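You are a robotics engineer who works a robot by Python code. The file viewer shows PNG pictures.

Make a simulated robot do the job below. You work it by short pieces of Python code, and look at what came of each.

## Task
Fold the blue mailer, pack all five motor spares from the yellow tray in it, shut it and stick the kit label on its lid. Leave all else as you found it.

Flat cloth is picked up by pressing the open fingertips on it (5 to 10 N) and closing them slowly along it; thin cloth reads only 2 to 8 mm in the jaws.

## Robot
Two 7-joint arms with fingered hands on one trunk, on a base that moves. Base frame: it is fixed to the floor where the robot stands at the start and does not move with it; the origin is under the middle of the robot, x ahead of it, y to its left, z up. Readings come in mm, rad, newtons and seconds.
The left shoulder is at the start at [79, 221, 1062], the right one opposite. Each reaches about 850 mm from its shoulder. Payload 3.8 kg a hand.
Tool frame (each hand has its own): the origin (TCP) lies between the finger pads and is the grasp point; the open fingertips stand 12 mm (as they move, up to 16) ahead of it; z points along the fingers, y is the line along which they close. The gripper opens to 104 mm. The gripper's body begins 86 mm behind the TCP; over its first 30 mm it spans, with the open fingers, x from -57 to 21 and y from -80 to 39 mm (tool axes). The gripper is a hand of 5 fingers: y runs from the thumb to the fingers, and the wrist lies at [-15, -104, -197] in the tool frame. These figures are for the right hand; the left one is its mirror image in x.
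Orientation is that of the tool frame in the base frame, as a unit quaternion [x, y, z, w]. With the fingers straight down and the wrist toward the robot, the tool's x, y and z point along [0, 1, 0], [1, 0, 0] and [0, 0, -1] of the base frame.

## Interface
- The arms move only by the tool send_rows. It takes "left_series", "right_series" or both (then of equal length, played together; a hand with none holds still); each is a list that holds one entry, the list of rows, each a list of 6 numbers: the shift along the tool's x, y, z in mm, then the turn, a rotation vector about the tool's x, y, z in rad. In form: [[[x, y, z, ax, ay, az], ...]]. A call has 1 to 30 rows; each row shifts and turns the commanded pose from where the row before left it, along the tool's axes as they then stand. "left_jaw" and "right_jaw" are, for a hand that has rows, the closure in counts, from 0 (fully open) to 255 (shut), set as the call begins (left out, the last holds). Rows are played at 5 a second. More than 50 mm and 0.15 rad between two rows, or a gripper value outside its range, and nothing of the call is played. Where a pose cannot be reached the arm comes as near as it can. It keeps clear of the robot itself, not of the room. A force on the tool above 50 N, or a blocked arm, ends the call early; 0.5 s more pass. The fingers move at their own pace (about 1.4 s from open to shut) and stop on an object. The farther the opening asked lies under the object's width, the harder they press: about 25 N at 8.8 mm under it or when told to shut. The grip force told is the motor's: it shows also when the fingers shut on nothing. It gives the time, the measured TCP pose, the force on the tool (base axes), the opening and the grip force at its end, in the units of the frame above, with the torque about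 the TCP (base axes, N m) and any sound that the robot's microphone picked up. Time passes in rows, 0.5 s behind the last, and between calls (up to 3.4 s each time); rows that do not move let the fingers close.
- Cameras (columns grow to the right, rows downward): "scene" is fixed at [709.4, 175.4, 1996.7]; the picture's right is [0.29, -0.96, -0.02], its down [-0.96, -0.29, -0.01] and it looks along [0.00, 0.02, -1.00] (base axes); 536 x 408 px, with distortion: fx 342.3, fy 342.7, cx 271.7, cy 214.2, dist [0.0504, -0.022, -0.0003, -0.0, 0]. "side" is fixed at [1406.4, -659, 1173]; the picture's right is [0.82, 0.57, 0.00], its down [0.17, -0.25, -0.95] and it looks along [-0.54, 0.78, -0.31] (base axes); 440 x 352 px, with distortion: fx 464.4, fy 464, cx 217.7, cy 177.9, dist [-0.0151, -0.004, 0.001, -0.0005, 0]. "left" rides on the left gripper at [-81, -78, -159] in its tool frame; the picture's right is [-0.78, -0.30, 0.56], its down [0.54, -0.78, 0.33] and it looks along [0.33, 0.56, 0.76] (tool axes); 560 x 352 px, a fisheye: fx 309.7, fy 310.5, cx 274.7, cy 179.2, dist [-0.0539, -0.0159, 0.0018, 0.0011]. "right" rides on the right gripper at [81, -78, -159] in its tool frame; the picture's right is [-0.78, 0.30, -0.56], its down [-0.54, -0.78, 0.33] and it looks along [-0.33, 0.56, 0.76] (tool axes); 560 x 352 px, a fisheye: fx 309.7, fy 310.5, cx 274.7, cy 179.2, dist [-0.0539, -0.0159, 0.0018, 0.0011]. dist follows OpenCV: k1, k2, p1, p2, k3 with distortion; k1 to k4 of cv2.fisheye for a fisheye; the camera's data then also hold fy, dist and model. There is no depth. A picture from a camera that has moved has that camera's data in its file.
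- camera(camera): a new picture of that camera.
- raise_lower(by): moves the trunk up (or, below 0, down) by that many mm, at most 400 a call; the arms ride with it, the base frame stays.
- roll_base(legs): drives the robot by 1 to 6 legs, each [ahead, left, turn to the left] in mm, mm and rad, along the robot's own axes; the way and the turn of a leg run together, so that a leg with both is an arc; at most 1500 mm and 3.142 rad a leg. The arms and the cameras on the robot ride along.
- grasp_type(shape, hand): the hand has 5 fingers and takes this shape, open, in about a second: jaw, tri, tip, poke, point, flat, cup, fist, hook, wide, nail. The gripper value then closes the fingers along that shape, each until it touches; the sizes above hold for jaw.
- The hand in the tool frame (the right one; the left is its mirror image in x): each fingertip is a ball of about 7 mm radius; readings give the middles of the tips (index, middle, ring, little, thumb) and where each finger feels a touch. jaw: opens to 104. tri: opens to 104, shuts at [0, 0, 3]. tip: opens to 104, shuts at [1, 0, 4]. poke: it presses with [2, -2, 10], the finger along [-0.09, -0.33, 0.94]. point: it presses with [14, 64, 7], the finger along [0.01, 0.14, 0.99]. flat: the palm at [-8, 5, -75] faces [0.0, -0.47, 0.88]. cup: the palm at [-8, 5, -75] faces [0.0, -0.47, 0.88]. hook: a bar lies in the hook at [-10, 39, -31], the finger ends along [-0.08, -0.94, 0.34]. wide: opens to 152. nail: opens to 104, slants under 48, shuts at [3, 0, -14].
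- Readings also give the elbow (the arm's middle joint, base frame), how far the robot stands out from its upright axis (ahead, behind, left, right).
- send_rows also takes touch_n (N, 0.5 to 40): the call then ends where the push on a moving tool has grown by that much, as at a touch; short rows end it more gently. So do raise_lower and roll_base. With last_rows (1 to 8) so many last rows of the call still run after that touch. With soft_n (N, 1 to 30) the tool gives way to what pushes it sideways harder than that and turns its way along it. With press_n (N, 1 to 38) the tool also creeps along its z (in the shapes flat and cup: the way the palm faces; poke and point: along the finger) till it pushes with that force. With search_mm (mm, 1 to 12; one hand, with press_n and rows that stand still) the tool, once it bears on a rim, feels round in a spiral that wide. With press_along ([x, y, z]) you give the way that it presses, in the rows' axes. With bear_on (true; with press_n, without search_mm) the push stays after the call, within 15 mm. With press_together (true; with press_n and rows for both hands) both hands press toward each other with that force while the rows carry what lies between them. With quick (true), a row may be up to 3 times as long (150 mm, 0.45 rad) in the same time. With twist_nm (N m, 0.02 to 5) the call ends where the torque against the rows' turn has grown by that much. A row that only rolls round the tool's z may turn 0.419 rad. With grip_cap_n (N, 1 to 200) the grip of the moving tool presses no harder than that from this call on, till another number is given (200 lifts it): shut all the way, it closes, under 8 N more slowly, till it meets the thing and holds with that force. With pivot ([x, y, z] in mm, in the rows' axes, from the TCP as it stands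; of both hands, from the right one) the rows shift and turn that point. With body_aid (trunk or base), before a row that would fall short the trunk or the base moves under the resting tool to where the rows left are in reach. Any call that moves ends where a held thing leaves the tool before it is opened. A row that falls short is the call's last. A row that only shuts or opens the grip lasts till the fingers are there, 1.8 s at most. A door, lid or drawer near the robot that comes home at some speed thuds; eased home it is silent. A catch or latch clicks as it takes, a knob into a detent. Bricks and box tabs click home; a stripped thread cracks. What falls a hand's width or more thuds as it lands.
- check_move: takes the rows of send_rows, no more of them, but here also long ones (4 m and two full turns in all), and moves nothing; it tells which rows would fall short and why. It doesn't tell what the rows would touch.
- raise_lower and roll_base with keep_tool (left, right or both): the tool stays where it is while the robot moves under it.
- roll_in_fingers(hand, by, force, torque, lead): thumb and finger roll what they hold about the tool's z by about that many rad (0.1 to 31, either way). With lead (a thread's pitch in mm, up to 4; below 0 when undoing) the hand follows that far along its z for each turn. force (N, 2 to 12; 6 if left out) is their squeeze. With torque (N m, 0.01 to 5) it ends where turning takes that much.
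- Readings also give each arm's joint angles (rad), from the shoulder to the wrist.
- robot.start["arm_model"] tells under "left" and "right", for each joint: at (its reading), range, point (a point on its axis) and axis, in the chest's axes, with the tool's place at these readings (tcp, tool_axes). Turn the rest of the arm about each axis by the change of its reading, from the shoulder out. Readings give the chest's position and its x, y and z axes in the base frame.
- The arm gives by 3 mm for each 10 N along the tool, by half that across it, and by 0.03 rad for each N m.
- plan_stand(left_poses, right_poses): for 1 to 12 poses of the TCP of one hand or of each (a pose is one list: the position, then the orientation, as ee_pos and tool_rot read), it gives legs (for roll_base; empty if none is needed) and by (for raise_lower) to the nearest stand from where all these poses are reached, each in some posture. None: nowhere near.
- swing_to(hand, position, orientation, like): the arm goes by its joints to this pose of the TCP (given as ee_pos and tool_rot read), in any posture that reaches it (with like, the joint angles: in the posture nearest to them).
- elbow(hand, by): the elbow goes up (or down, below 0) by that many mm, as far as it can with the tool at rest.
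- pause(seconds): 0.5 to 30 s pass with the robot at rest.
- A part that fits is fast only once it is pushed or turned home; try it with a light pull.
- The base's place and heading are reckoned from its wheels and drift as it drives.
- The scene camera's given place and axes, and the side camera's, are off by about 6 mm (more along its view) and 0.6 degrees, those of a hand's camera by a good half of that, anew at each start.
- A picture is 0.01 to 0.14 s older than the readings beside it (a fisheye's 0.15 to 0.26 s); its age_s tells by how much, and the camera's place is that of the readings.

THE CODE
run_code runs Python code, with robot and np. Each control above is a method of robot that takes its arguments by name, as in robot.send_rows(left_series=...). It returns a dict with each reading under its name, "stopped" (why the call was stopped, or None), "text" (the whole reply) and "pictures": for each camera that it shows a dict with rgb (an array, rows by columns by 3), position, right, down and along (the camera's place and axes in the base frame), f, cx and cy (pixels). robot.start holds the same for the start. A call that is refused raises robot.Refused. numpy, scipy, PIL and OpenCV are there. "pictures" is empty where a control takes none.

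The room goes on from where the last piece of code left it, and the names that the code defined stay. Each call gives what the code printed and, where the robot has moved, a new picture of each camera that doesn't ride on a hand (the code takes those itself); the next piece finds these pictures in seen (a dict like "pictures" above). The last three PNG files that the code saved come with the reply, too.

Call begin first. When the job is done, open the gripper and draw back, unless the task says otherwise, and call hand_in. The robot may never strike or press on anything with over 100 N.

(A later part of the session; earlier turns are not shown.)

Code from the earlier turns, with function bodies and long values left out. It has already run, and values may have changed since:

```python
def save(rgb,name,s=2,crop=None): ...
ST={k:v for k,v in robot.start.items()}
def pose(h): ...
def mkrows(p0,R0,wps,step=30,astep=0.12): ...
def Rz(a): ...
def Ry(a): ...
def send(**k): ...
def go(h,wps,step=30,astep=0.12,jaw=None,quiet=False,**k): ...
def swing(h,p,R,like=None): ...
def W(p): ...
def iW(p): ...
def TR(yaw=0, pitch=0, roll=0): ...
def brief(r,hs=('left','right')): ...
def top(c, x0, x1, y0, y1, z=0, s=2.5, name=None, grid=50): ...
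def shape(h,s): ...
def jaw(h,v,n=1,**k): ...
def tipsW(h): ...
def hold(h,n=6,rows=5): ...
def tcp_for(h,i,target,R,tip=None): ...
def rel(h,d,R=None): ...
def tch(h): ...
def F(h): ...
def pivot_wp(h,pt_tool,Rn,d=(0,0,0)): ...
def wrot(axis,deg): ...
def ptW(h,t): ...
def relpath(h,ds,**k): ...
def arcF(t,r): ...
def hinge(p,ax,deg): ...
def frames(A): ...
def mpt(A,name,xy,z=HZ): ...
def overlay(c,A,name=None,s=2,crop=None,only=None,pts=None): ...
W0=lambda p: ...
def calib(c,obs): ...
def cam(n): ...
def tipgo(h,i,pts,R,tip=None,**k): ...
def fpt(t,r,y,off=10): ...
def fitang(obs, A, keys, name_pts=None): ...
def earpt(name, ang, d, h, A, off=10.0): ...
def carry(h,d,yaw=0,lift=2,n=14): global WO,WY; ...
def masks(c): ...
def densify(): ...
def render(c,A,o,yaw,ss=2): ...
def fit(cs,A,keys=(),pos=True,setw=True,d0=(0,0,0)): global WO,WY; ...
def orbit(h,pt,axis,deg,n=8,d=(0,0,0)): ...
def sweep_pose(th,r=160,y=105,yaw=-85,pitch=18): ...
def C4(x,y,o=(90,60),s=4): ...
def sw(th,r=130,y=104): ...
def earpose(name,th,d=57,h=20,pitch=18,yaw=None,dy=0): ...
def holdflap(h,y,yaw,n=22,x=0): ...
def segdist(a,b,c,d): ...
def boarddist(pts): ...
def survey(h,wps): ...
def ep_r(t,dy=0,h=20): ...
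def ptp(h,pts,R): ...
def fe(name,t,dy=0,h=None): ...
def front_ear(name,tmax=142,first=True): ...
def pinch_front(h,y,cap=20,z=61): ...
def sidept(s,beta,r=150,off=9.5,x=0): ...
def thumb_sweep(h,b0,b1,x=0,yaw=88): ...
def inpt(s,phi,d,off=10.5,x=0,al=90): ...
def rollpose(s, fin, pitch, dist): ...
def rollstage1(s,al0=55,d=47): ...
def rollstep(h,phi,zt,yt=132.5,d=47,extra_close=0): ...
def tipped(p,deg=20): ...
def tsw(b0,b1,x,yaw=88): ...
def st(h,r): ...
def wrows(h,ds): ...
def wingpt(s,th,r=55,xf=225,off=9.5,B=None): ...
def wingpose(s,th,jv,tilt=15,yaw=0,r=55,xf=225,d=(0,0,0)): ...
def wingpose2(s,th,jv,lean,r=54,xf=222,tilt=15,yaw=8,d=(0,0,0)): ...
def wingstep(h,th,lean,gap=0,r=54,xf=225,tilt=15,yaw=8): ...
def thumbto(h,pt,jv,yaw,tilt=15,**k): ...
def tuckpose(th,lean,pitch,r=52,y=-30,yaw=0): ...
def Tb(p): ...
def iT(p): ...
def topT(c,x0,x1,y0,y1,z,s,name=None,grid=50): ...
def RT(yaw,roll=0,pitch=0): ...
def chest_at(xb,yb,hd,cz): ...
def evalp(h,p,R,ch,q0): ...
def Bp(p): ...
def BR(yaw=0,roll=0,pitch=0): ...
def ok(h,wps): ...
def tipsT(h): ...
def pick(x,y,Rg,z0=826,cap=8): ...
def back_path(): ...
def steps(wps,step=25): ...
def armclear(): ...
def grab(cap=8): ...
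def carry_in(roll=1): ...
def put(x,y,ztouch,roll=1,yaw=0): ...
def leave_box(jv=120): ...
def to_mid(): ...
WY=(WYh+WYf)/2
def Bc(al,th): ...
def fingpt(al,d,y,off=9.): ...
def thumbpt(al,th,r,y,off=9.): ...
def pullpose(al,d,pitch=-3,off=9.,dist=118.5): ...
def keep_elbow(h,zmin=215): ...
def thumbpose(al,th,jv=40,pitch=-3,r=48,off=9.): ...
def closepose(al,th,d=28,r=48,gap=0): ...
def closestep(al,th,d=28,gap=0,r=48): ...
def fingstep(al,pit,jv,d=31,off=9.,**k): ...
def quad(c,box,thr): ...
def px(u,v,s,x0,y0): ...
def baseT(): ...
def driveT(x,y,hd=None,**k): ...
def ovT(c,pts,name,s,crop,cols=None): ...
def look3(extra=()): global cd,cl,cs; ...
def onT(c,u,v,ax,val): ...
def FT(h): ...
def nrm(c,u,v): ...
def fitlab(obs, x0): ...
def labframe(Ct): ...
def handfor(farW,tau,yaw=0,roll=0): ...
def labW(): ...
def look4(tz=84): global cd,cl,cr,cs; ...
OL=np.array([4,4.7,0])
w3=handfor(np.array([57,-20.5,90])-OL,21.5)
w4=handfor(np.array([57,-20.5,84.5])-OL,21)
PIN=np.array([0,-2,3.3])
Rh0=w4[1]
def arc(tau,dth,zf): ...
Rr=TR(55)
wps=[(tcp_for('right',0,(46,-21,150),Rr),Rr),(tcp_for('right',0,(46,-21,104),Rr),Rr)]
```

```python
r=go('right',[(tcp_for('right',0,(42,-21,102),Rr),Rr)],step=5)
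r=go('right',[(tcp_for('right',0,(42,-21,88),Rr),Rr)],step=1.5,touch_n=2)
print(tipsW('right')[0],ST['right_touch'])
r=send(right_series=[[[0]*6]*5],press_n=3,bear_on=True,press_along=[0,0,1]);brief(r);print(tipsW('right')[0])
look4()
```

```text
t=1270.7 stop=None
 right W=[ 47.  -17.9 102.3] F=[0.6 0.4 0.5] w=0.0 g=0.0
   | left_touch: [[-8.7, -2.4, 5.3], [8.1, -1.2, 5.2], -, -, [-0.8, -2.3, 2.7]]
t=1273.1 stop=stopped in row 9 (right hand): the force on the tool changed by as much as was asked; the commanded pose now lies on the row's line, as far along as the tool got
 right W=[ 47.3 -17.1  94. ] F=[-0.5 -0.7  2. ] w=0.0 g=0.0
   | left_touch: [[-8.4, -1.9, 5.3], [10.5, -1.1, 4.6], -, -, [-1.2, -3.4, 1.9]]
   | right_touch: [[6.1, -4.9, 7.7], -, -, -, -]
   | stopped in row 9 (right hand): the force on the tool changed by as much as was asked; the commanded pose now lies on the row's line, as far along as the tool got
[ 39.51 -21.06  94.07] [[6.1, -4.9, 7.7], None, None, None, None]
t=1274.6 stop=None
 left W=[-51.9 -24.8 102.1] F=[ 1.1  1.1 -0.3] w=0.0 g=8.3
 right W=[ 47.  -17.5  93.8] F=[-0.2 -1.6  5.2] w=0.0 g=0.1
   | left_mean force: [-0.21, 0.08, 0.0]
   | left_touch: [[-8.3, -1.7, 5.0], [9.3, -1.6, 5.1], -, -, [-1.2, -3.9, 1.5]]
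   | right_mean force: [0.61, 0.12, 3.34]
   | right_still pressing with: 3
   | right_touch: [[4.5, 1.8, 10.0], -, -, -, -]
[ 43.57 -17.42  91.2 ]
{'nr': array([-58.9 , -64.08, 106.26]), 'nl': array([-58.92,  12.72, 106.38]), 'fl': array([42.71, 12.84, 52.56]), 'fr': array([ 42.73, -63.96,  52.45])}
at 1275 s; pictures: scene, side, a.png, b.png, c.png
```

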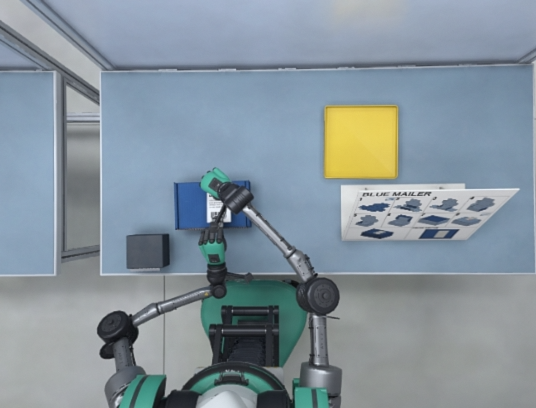

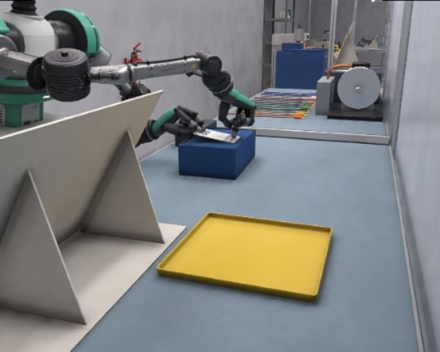

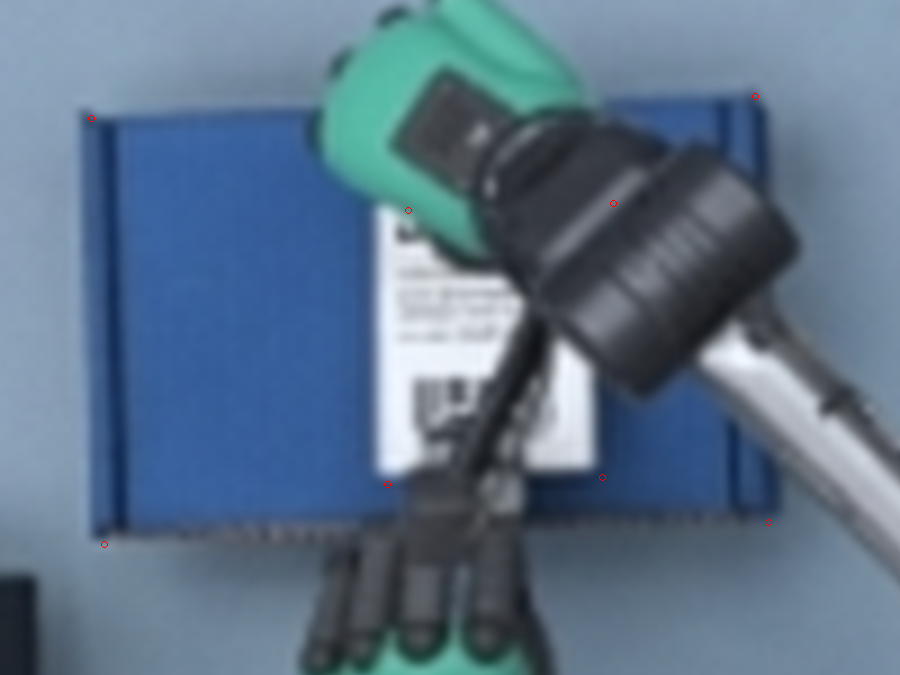

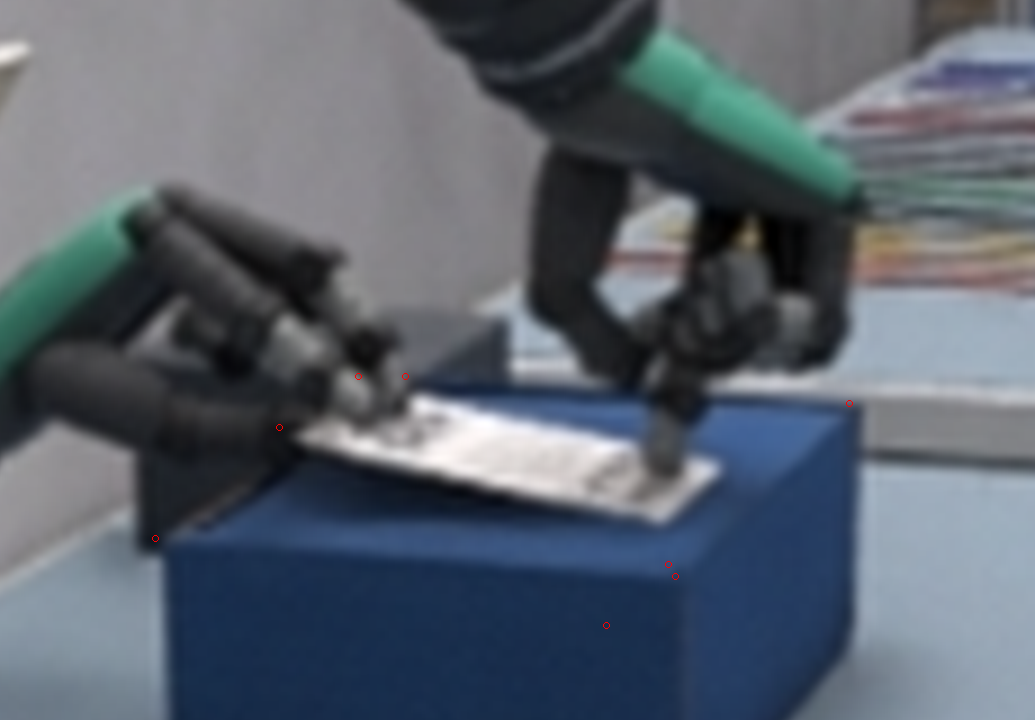

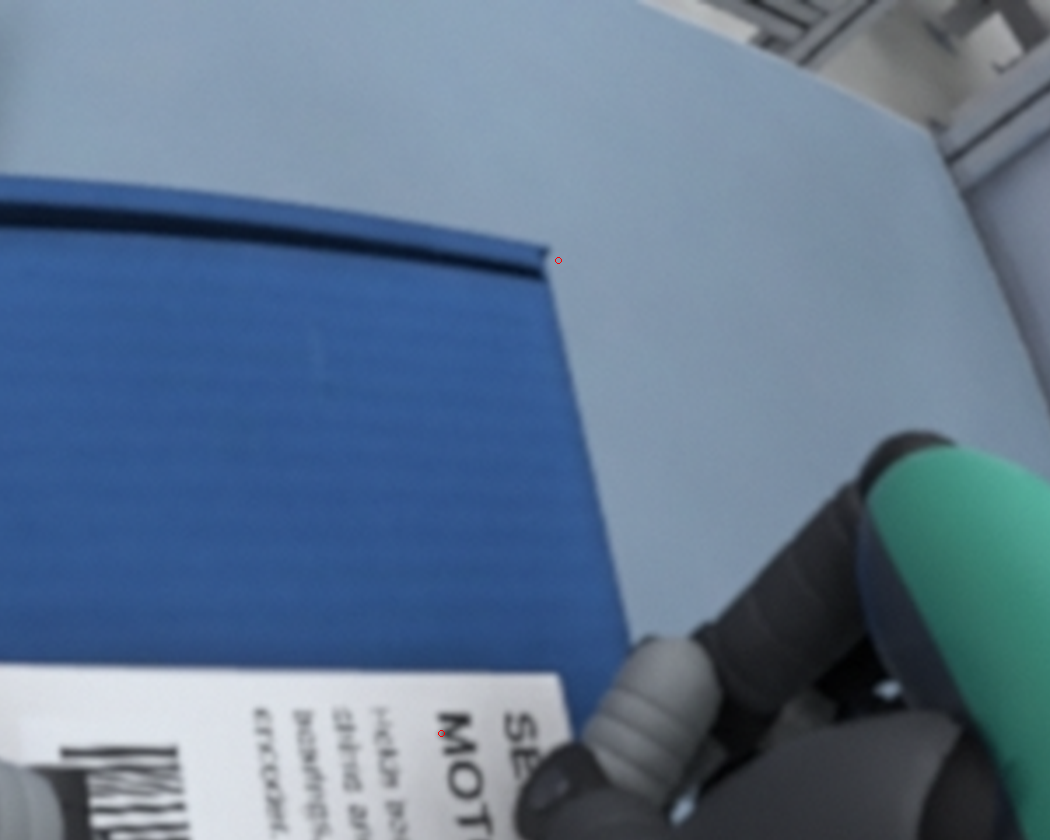

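```python
p,R=pose('left')
rows=mkrows(p,R,[(p+[0,0,3],None)],1.5)+[[0]*6]*2
r=send(left_series=[rows],left_jaw=234);brief(r);print(tipsW('left')[[0,1,4]])
r=relpath('left',[(-24,0,1.5)],step=3,touch_n=3);print(tipsW('left')[[0,1,4]],tch('right'))
look4()
```

```text
t=1275.9 stop=None
 left W=[-53.4 -25.  106.2] F=[-0.   0.2  1.8] w=10.0 g=0.0
 right W=[ 46.1 -17.8  96.3] F=[-1.6 -0.7  3.7] w=0.0 g=0.0
   | left_mean force: [0.52, 0.37, 0.85]
   | left_touch: [-, -, -, -, [-0.8, -32.2, -16.4]]
   | right_mean force: [-0.37, -1.08, 4.44]
   | right_still pressing with: 3
   | right_touch: [[1.9, 23.5, 13.7], -, -, -, -]
[[-45.63 -33.89 116.62]
 [-46.35 -15.79 114.54]
 [-54.82 -25.41  92.98]]
t=1278.2 stop=None
 left W=[-76.5 -24.9 107.8] F=[-0.3  0.5 -0.2] w=9.8 g=0.1
   | right_still pressing with: 3
   | right_touch: [[4.6, 2.0, 11.1], -, -, -, -]
[[-68.67 -33.78 118.24]
 [-70.57 -17.07 116.66]
 [-79.2  -26.    93.74]] ['right_touch: [[4.6, 2.0, 11.1], -, -, -, -]']
{'nr': array([-83.31, -64.23, 111.94]), 'nl': array([-83.63,  12.57, 112.11]), 'fl': array([17.99, 13.11, 58.29]), 'fr': array([ 18.31, -63.69,  58.12])}
at 1278 s; pictures: scene, side, a.png, b.png, c.png
```

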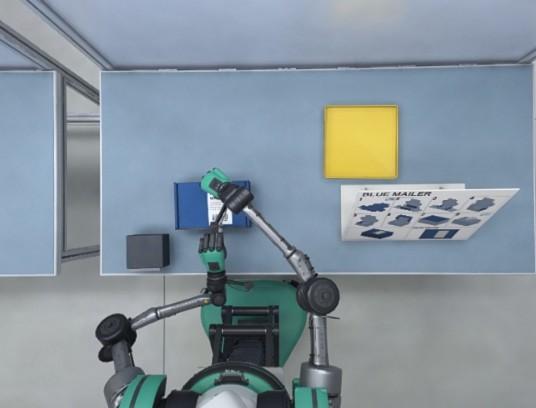

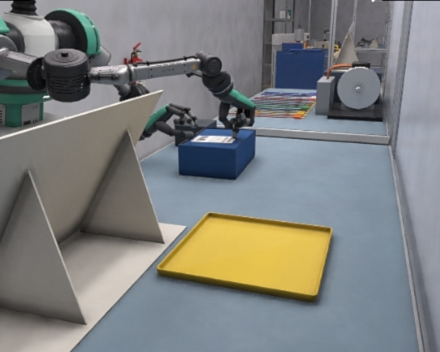

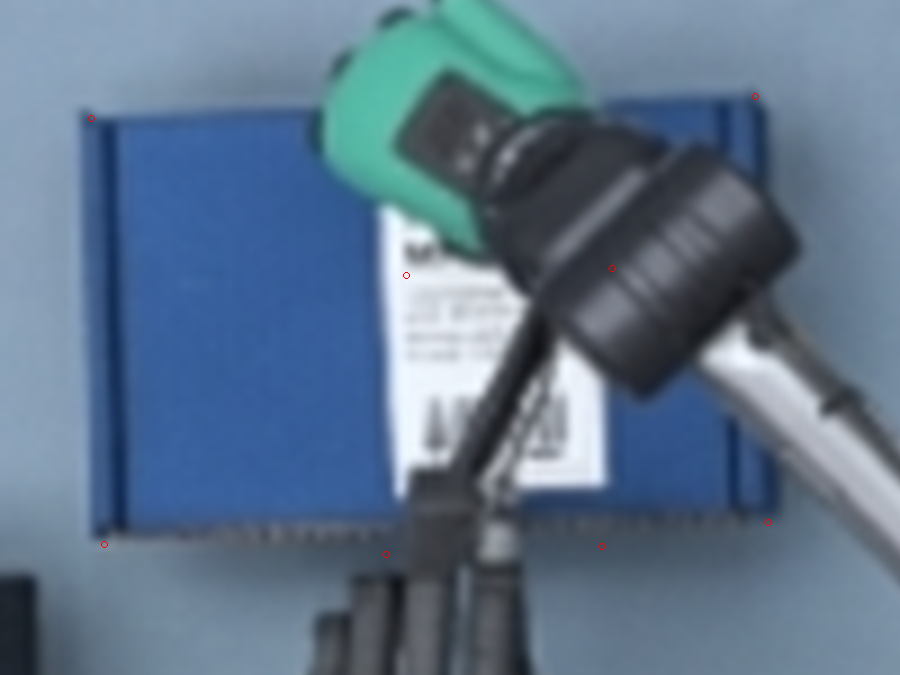

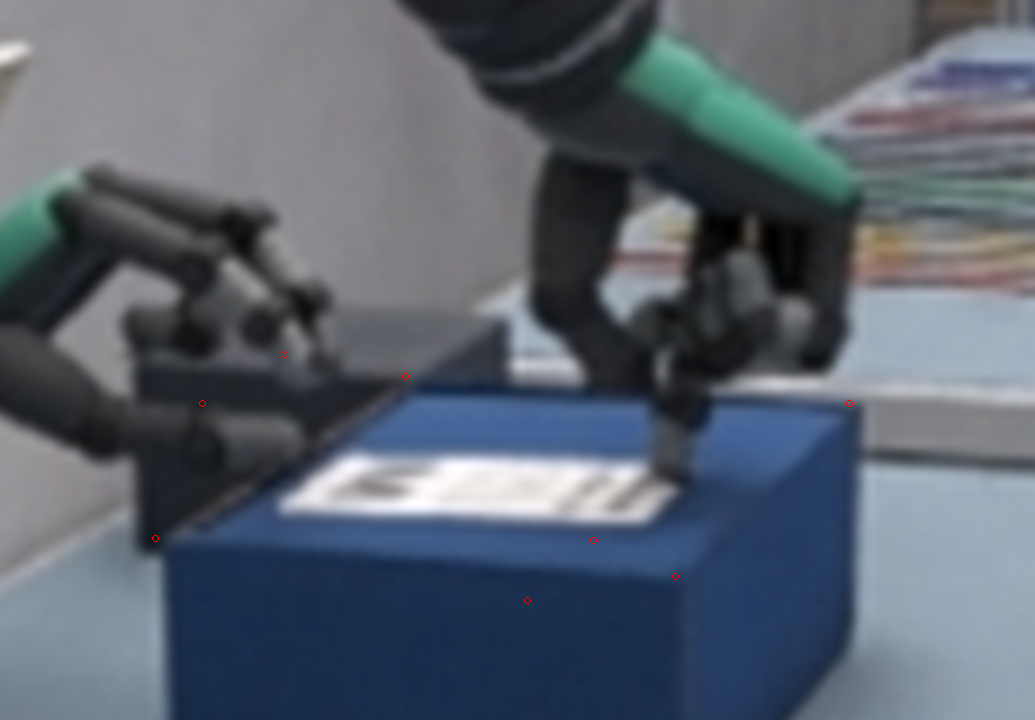

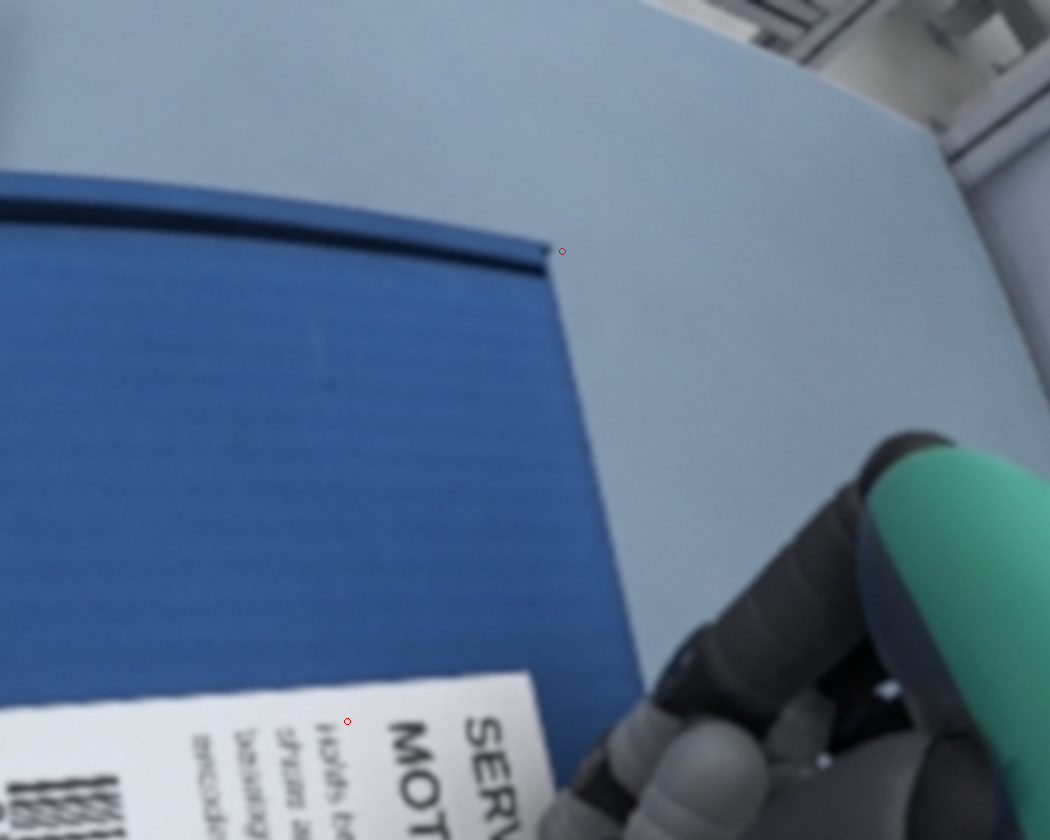

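```python
r=relpath('right',[(0,0,12)],step=3);print(ST['right_fingertips'])
r=relpath('left',[(-25,0,10),(-45,0,30)],step=10)
r=go('right',[(W([45,-18,150]),Rr),(W([20,-175,170]),Rr)],step=20)
cs=cam('scene');cd=cam('side');cr=cam('right')
top(cs,-100,100,-140,140,82,4,'a.png',grid=20)
top(cr,-100,100,-140,140,82,4,'b.png',grid=20)
save(cd['rgb'],'c.png',9,(160,85,275,165))
```

```text
t=1279.3 stop=None
 right W=[ 47.3 -17.6 102.1] F=[ 0.6 -0.2  0.8] w=0.0 g=0.0
[[1.7, 1.1, 3.1], [-9.7, -3.6, -47.3], [-24.9, -7.6, -54.9], [-37.4, -7.9, -61.9], [5.6, -3.6, -41.3]]
t=1280.9 stop=None
 left W=[-121.1  -24.1  137.4] F=[0.7 0.4 0.2] w=7.9 g=0.2
t=1283.7 stop=None
 right W=[  19.  -174.8  172.1] F=[-0.4  0.3 -0.6] w=0.0 g=0.0
at 1284 s; pictures: scene, side, a.png, b.png, c.png
```

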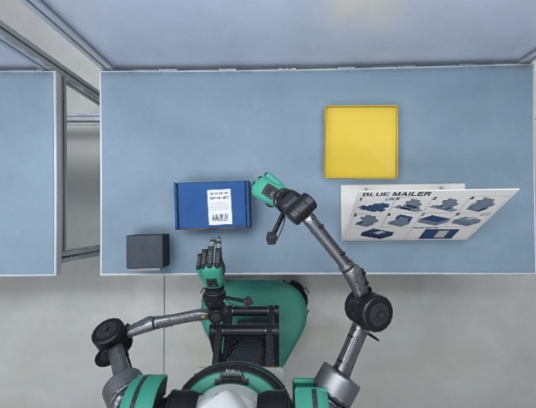

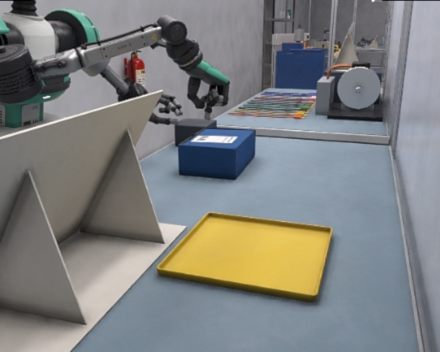

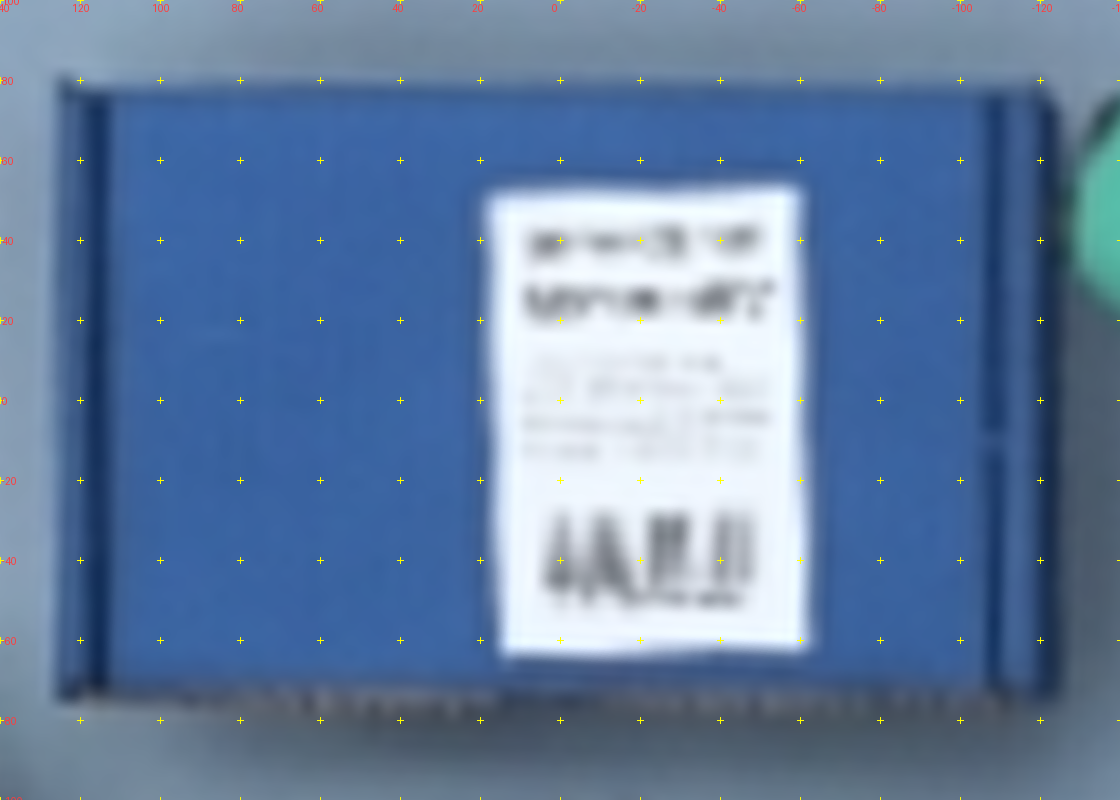

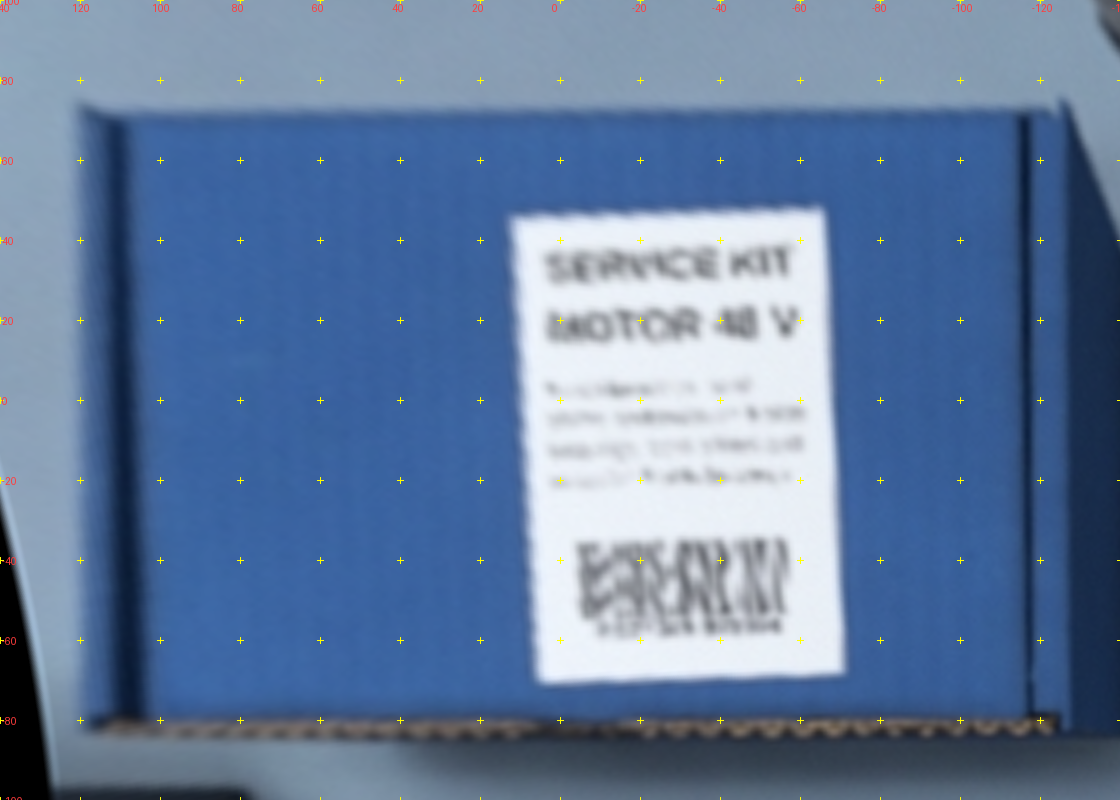

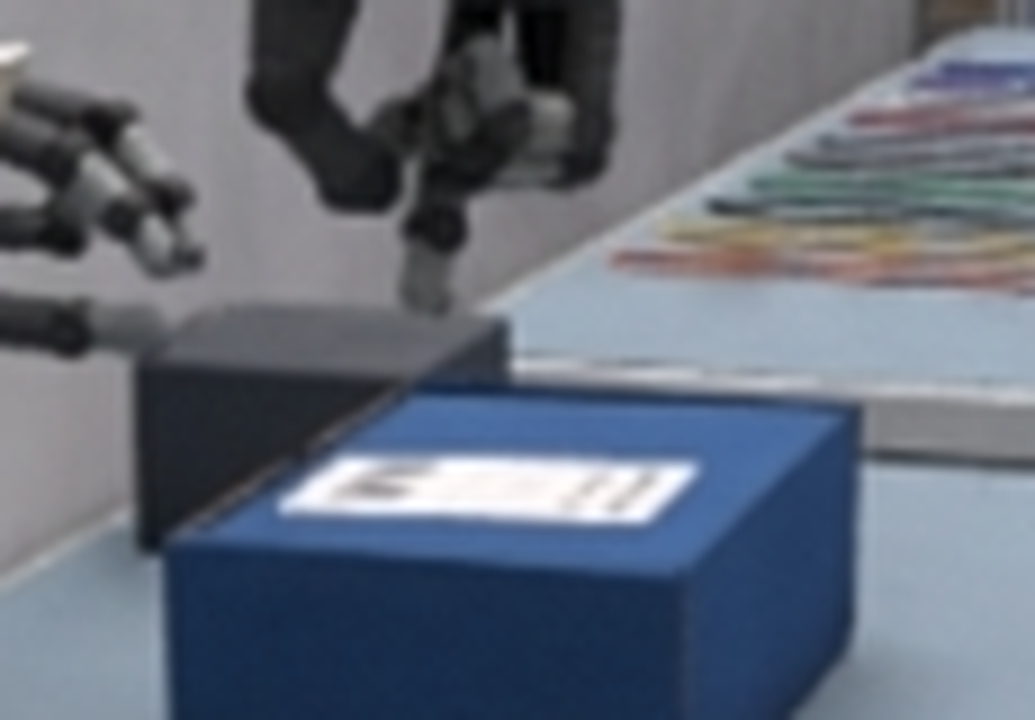

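```python
Rl=TR(0,50)
wps=[(W([-100,10,150]),Rl),(W([-35,75,125]),Rl)]
print(ok('left',wps));survey('left',wps)
r=go('left',wps,step=15,jaw=255)
r=go('left',[(W([-35,75,88]),Rl)],step=2.5,touch_n=2)
print(tipsW('left')[[0,1,4]])
r=send(left_series=[[[0]*6]*5],press_n=6,bear_on=True,press_along=[float(x) for x in Rl.inv().apply([0,0,-1])]);brief(r,('left',))
```

```text
True
0.0 [ 0.78  0.86 -1.2   2.39 -0.6  -1.39  1.42] el [-402.  342.  169.] wr [-318.   25.  197.] cam [-272.  -71.  192.] board 525 837
0.0 [ 0.8   1.02 -1.14  2.21 -0.55 -1.12  1.59] el [-418.  374.  201.] wr [-253.   90.  172.] cam [-207.   -6.  167.] board 556 877
t=1286.2 stop=None
 left W=[-34.5  74.5 124. ] F=[ 0.2  0.6 -0.6] w=0.0 g=8.2
t=1289.8 stop=stopped in row 15 (left hand): the force on the tool changed by as much as was asked; the commanded pose now lies on the row's line, as far along as the tool got
 left W=[-34.7  75.   90.8] F=[ 0.7 -0.1  0.3] w=0.0 g=8.1
   | stopped in row 15 (left hand): the force on the tool changed by as much as was asked; the commanded pose now lies on the row's line, as far along as the tool got
[[-28.03  65.89  92.65]
 [-29.58  84.19  92.8 ]
 [-34.84  74.95  87.74]]
t=1291.0 stop=None
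 left W=[-36.1  75.7  89.2] F=[-0.8  0.6  4.9] w=0.0 g=7.9
   | left_mean force: [-0.16, 0.2, 3.71]
   | left_still pressing with: 6
   | left_touch: [-, -, -, -, [-1.8, -0.7, 6.5]]
   | right_mean force: [-0.12, 0.29, 0.13]
at 1291 s; pictures: scene, side
```

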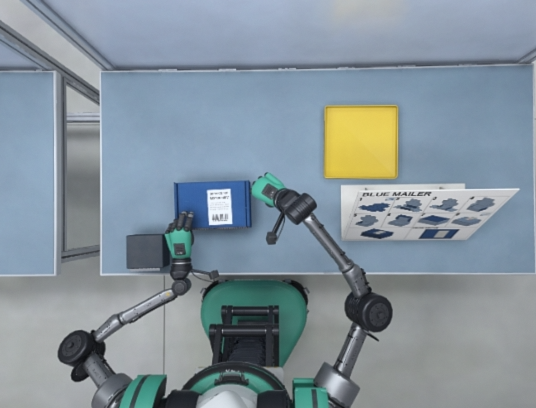

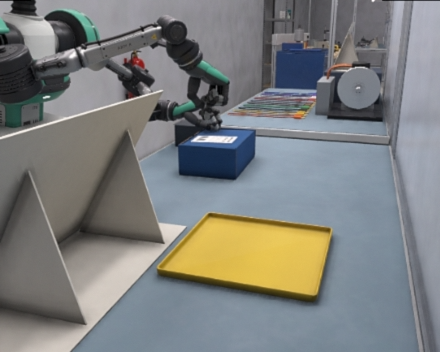

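```python
r=go('right',[(tcp_for('right',0,(-10,-29,150),Rr),Rr),(tcp_for('right',0,(-10,-29,102),Rr),Rr)],step=20)
r=go('right',[(tcp_for('right',0,(-10,-29,85),Rr),Rr)],step=1.5,touch_n=1.5)
print(tipsW('right')[0])
cs0=cam('scene');cd0=cam('side')
p,R=pose('right')
rows=[[0]*6]*2+mkrows(p,R,[(p+Rz(WY).apply([7,3.5,0]),None)],1.0)+[[0]*6]*3
r=send(right_series=[rows],press_n=1.5,press_along=[0,0,1]);brief(r);print(tipsW('right')[0])
r=relpath('right',[(0,0,12)],step=3)
r=go('right',[(W([0,-25,150]),Rr),(W([20,-175,170]),Rr)],step=20)
cs=cam('scene');cd=cam('side');cr=cam('right')
top(cs,-100,100,-140,140,82,4,'a.png',grid=20)
top(cr,-100,100,-140,140,82,4,'b.png',grid=20)
```

```text
t=1293.6 stop=None
 right W=[ -8.4 -32.1 105.8] F=[ 0.3  0.4 -0.3] w=0.0 g=0.1
   | left_still pressing with: 6
   | left_touch: [-, -, -, -, [-0.5, 1.2, 5.7]]
t=1296.7 stop=stopped in row 12 (right hand): the force on the tool changed by as much as was asked; the commanded pose now lies on the row's line, as far along as the tool got
 right W=[ -9.2 -29.5  92.1] F=[0.9 0.  1.2] w=0.0 g=0.0
   | left_still pressing with: 6
   | left_touch: [-, -, -, -, [-1.4, 1.1, 6.3]]
   | right_touch: [[6.2, 3.3, 10.8], -, -, -, -]
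   | stopped in row 12 (right hand): the force on the tool changed by as much as was asked; the commanded pose now lies on the row's line, as far along as the tool got
[-12.58 -29.05  88.9 ]
t=1299.4 stop=None
 left W=[-36.2  75.5  88.7] F=[-0.4  0.3  5.2] w=0.0 g=7.7
 right W=[ -2.5 -26.1  92.8] F=[-1.4 -1.2  2.9] w=0.0 g=0.1
   | left_mean force: [-1.15, 0.17, 5.35]
   | left_still pressing with: 6
   | left_touch: [-, -, -, -, [-1.5, 0.4, 5.2]]
   | right_mean force: [-0.18, -1.08, 2.61]
   | right_touch: [[5.6, 5.0, 11.1], -, -, -, -]
[ -2.64 -23.29  88.01]
t=1300.7 stop=None
 right W=[ -1.6 -25.9 104. ] F=[ 0.7 -0.   0.4] w=0.0 g=0.0
   | left_still pressing with: 6
   | left_touch: [-, -, -, -, [-0.7, 1.2, 6.8]]
t=1303.4 stop=None
 right W=[  20.5 -173.8  168.8] F=[-0.1 -1.3  0.1] w=0.0 g=0.0
   | left_still pressing with: 6
   | left_touch: [-, -, -, -, [-1.4, 1.5, 5.0]]
at 1303 s; pictures: scene, side, a.png, b.png
```

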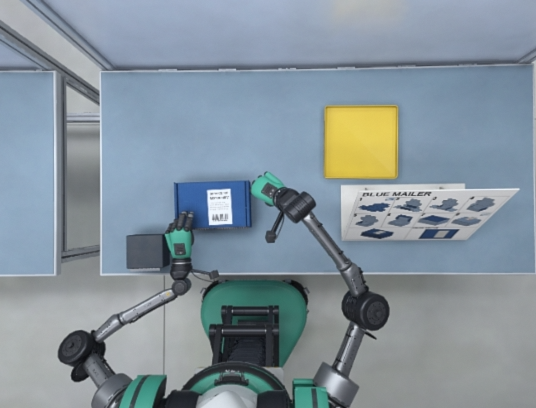

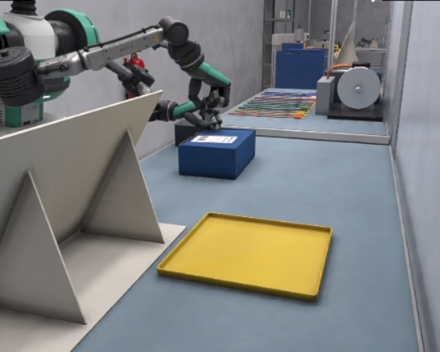

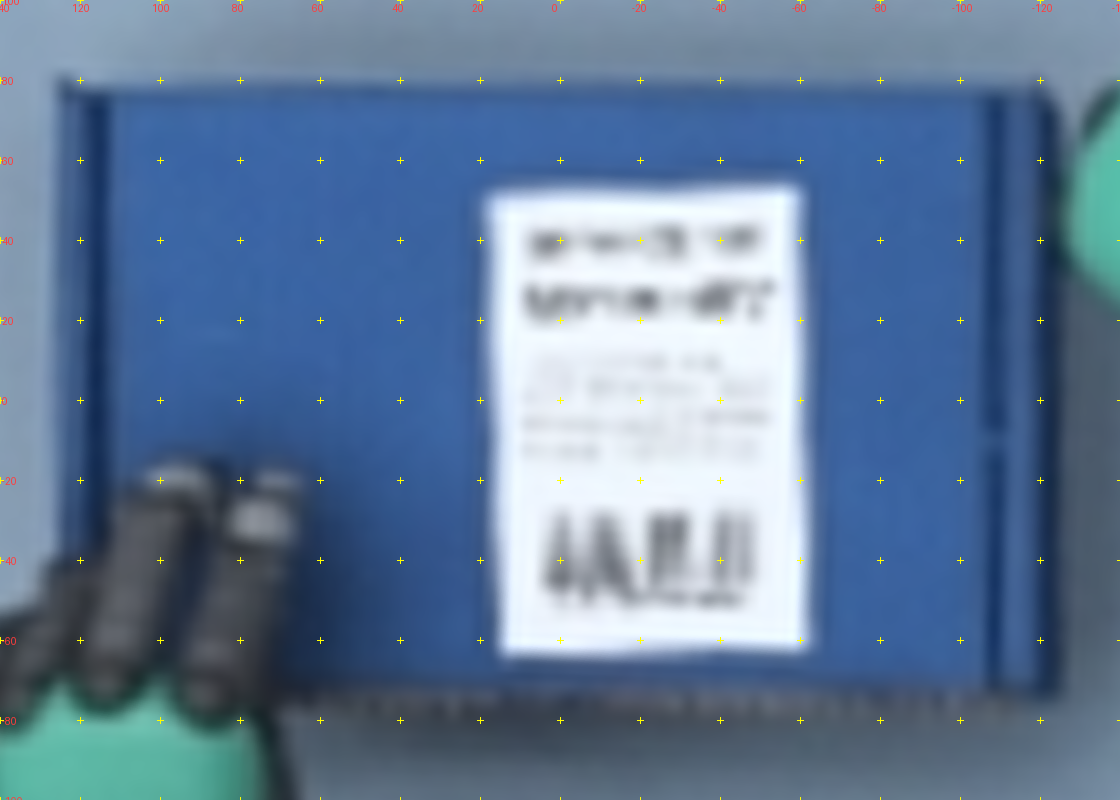

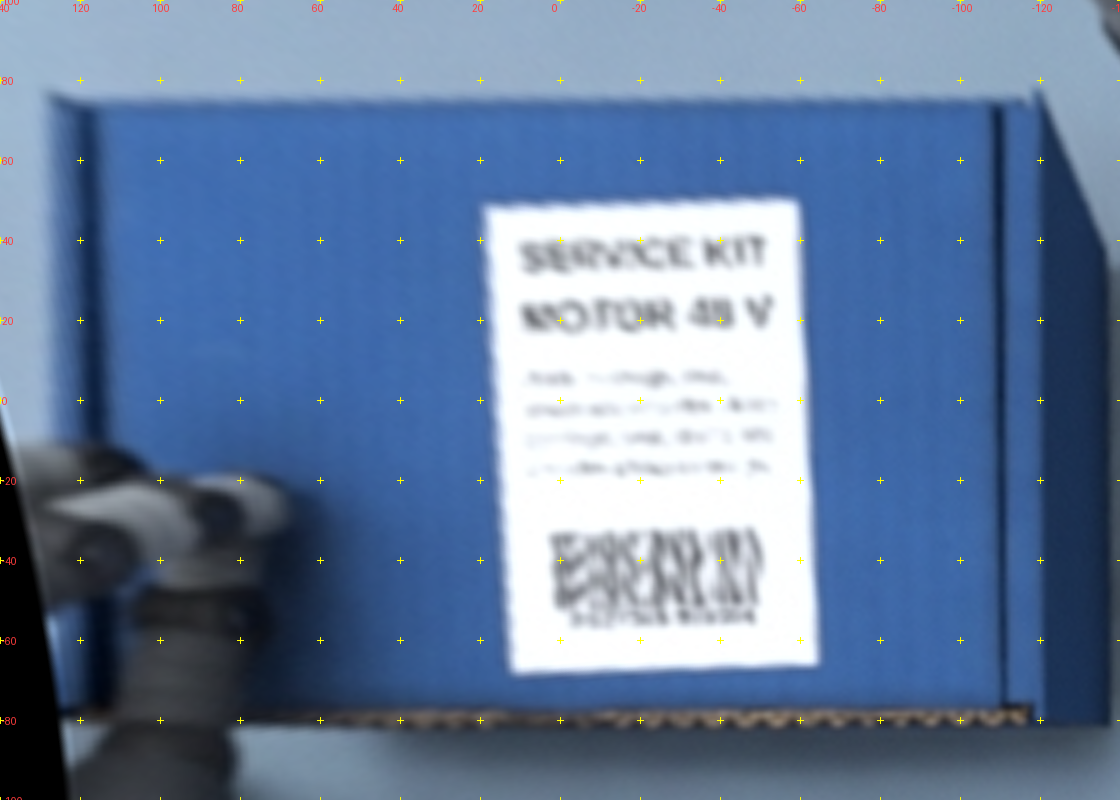

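```python
r=relpath('left',[(0,0,10),(0,17,10)],step=5,quiet=True)
r=go('left',[(W([-35,92,86]),Rl)],step=2,touch_n=2,quiet=True)
r=send(left_series=[[[0]*6]*6],press_n=8,bear_on=True,press_along=[float(x) for x in Rl.inv().apply([0,0,-1])]);brief(r,('left',))
def lane(y,xa,xb,n=6):
    go('right',[(tcp_for('right',0,(xa,y,104),Rr),Rr)],step=15,quiet=True)
    r=go('right',[(tcp_for('right',0,(xa,y,83),Rr),Rr)],step=2.5,touch_n=2,quiet=True)
    p,R=pose('right')
    rows=[[0]*6]*5+mkrows(p,R,[(p+Rz(WY).apply([xb-xa,0,0]),None)],5.0)+[[0]*6]*3
    r=send(right_series=[rows],press_n=n,press_along=[0,0,1])
    print('lane',y,r['stopped'],tipsW('right')[0].round(1),tch('right'),F('left'))
    relpath('right',[(0,0,14)],step=5,quiet=True)
r=go('right',[(tcp_for('right',0,(41,-54,140),Rr),Rr)],step=20,quiet=True)
lane(-54,41,-56)
cs=cam('scene');cd=cam('side')
top(cs,-100,100,-140,140,82,3,'a.png',grid=20);save(cd['rgb'],'c.png',8,(160,85,275,165))
```

```text
t=1307.7 stop=None
 left W=[-36.4  92.3  87.8] F=[-2.8  1.4  7.5] w=0.0 g=8.0
   | left_mean force: [-0.87, 0.36, 5.09]
   | left_still pressing with: 8
   | right_mean force: [-0.04, -0.11, -0.14]
lane -54 None [-63.9 -56.7  86.2] ['right_mean force: [-0.29, -0.94, 5.48]', 'right_touch: [[5.9, -4.1, 7.5], -, -, -, -]'] [-1.3  2.1  6.8]
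at 1321 s; pictures: scene, side, a.png, c.png
```

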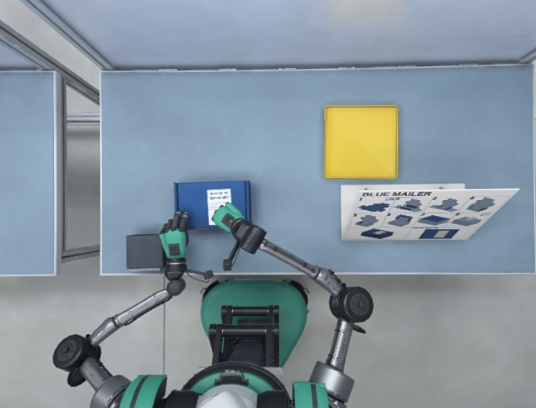

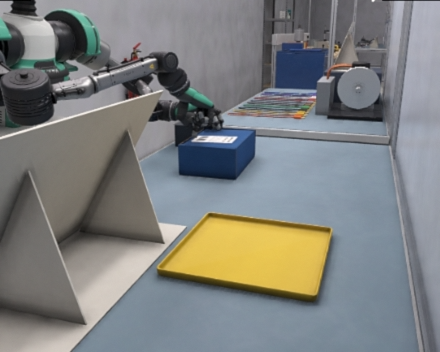

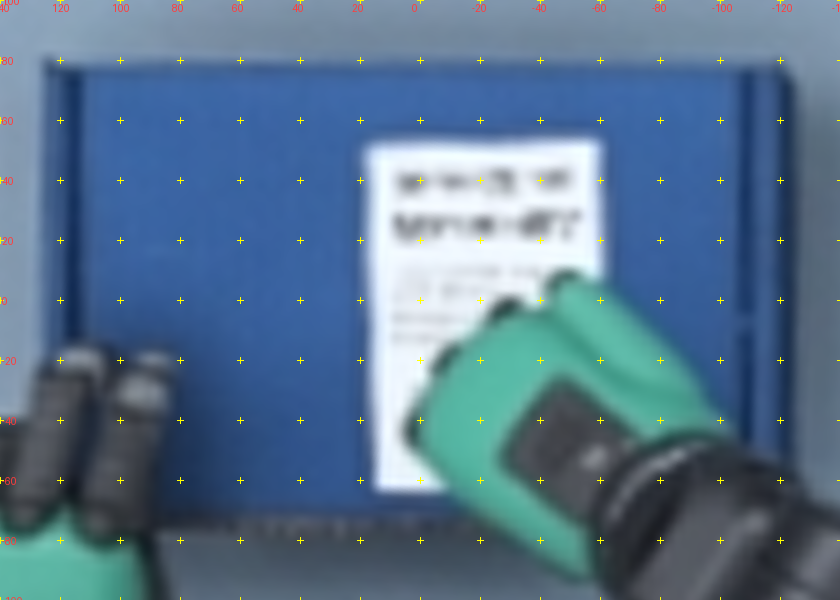

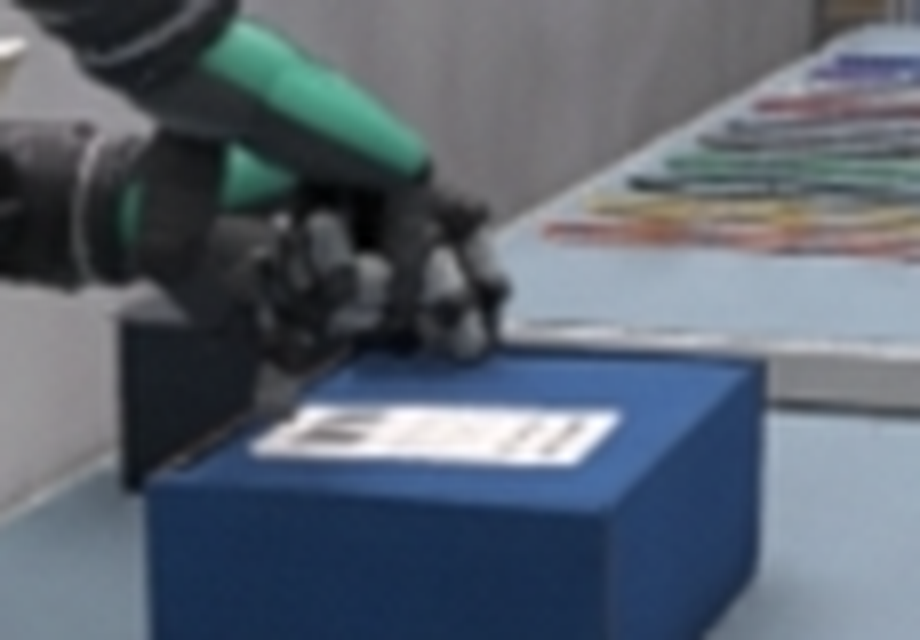

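```python
for y in (-36,-18,1):
    lane(y,42,-50)
def dab(x,y,n=8):
    go('right',[(tcp_for('right',0,(x,y,104),Rr),Rr)],step=15,quiet=True)
    r=go('right',[(tcp_for('right',0,(x,y,83),Rr),Rr)],step=2.5,touch_n=2,quiet=True)
    r=send(right_series=[[[0]*6]*12],press_n=n,press_along=[0,0,1])
    print('dab',x,y,r['stopped'],tipsW('right')[0].round(1),tch('right'))
    relpath('right',[(0,0,14)],step=5,quiet=True)
dab(-8,-26,10)
r=go('right',[(W([0,-25,150]),Rr),(W([20,-175,170]),Rr)],step=20)
cs=cam('scene');cd=cam('side');cr=cam('right')
top(cs,-100,100,-140,140,82,3,'a.png',grid=20);top(cr,-100,100,-140,140,82,4,'b.png',grid=20);save(cd['rgb'],'c.png',8,(160,85,275,165))
```

```text
lane -36 None [-51.5 -39.4  89.4] ['right_mean force: [1.0, 0.96, 4.69]', 'right_touch: [[7.0, -1.5, 10.5], -, -, -, -]'] [-1.8  0.6  7.9]
lane -18 None [-49.6 -19.2  85.3] ['right_mean force: [1.88, -0.08, 6.02]', 'right_touch: [[4.2, 2.2, 9.7], -, -, -, -]'] [-2.1  1.6  8.6]
lane 1 None [-57.7  -6.2  88.8] ['right_mean force: [0.81, 0.48, 4.77]', 'right_touch: [[6.4, -7.9, 6.4], -, -, -, -]'] [-1.3  2.   8.2]
dab -8 -26 None [ -9.  -25.   89.3] ['right_mean force: [1.12, -0.43, 9.14]', 'right_touch: [[5.2, 3.3, 11.0], -, -, -, -]']
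t=1363.9 stop=None
 right W=[  20.2 -175.6  169. ] F=[ 0.2 -1.1 -0.6] w=0.0 g=0.1
   | left_still pressing with: 8
   | left_touch: [-, -, -, -, [-0.7, 2.2, 2.1]]
at 1364 s; pictures: scene, side, a.png, b.png, c.png
```

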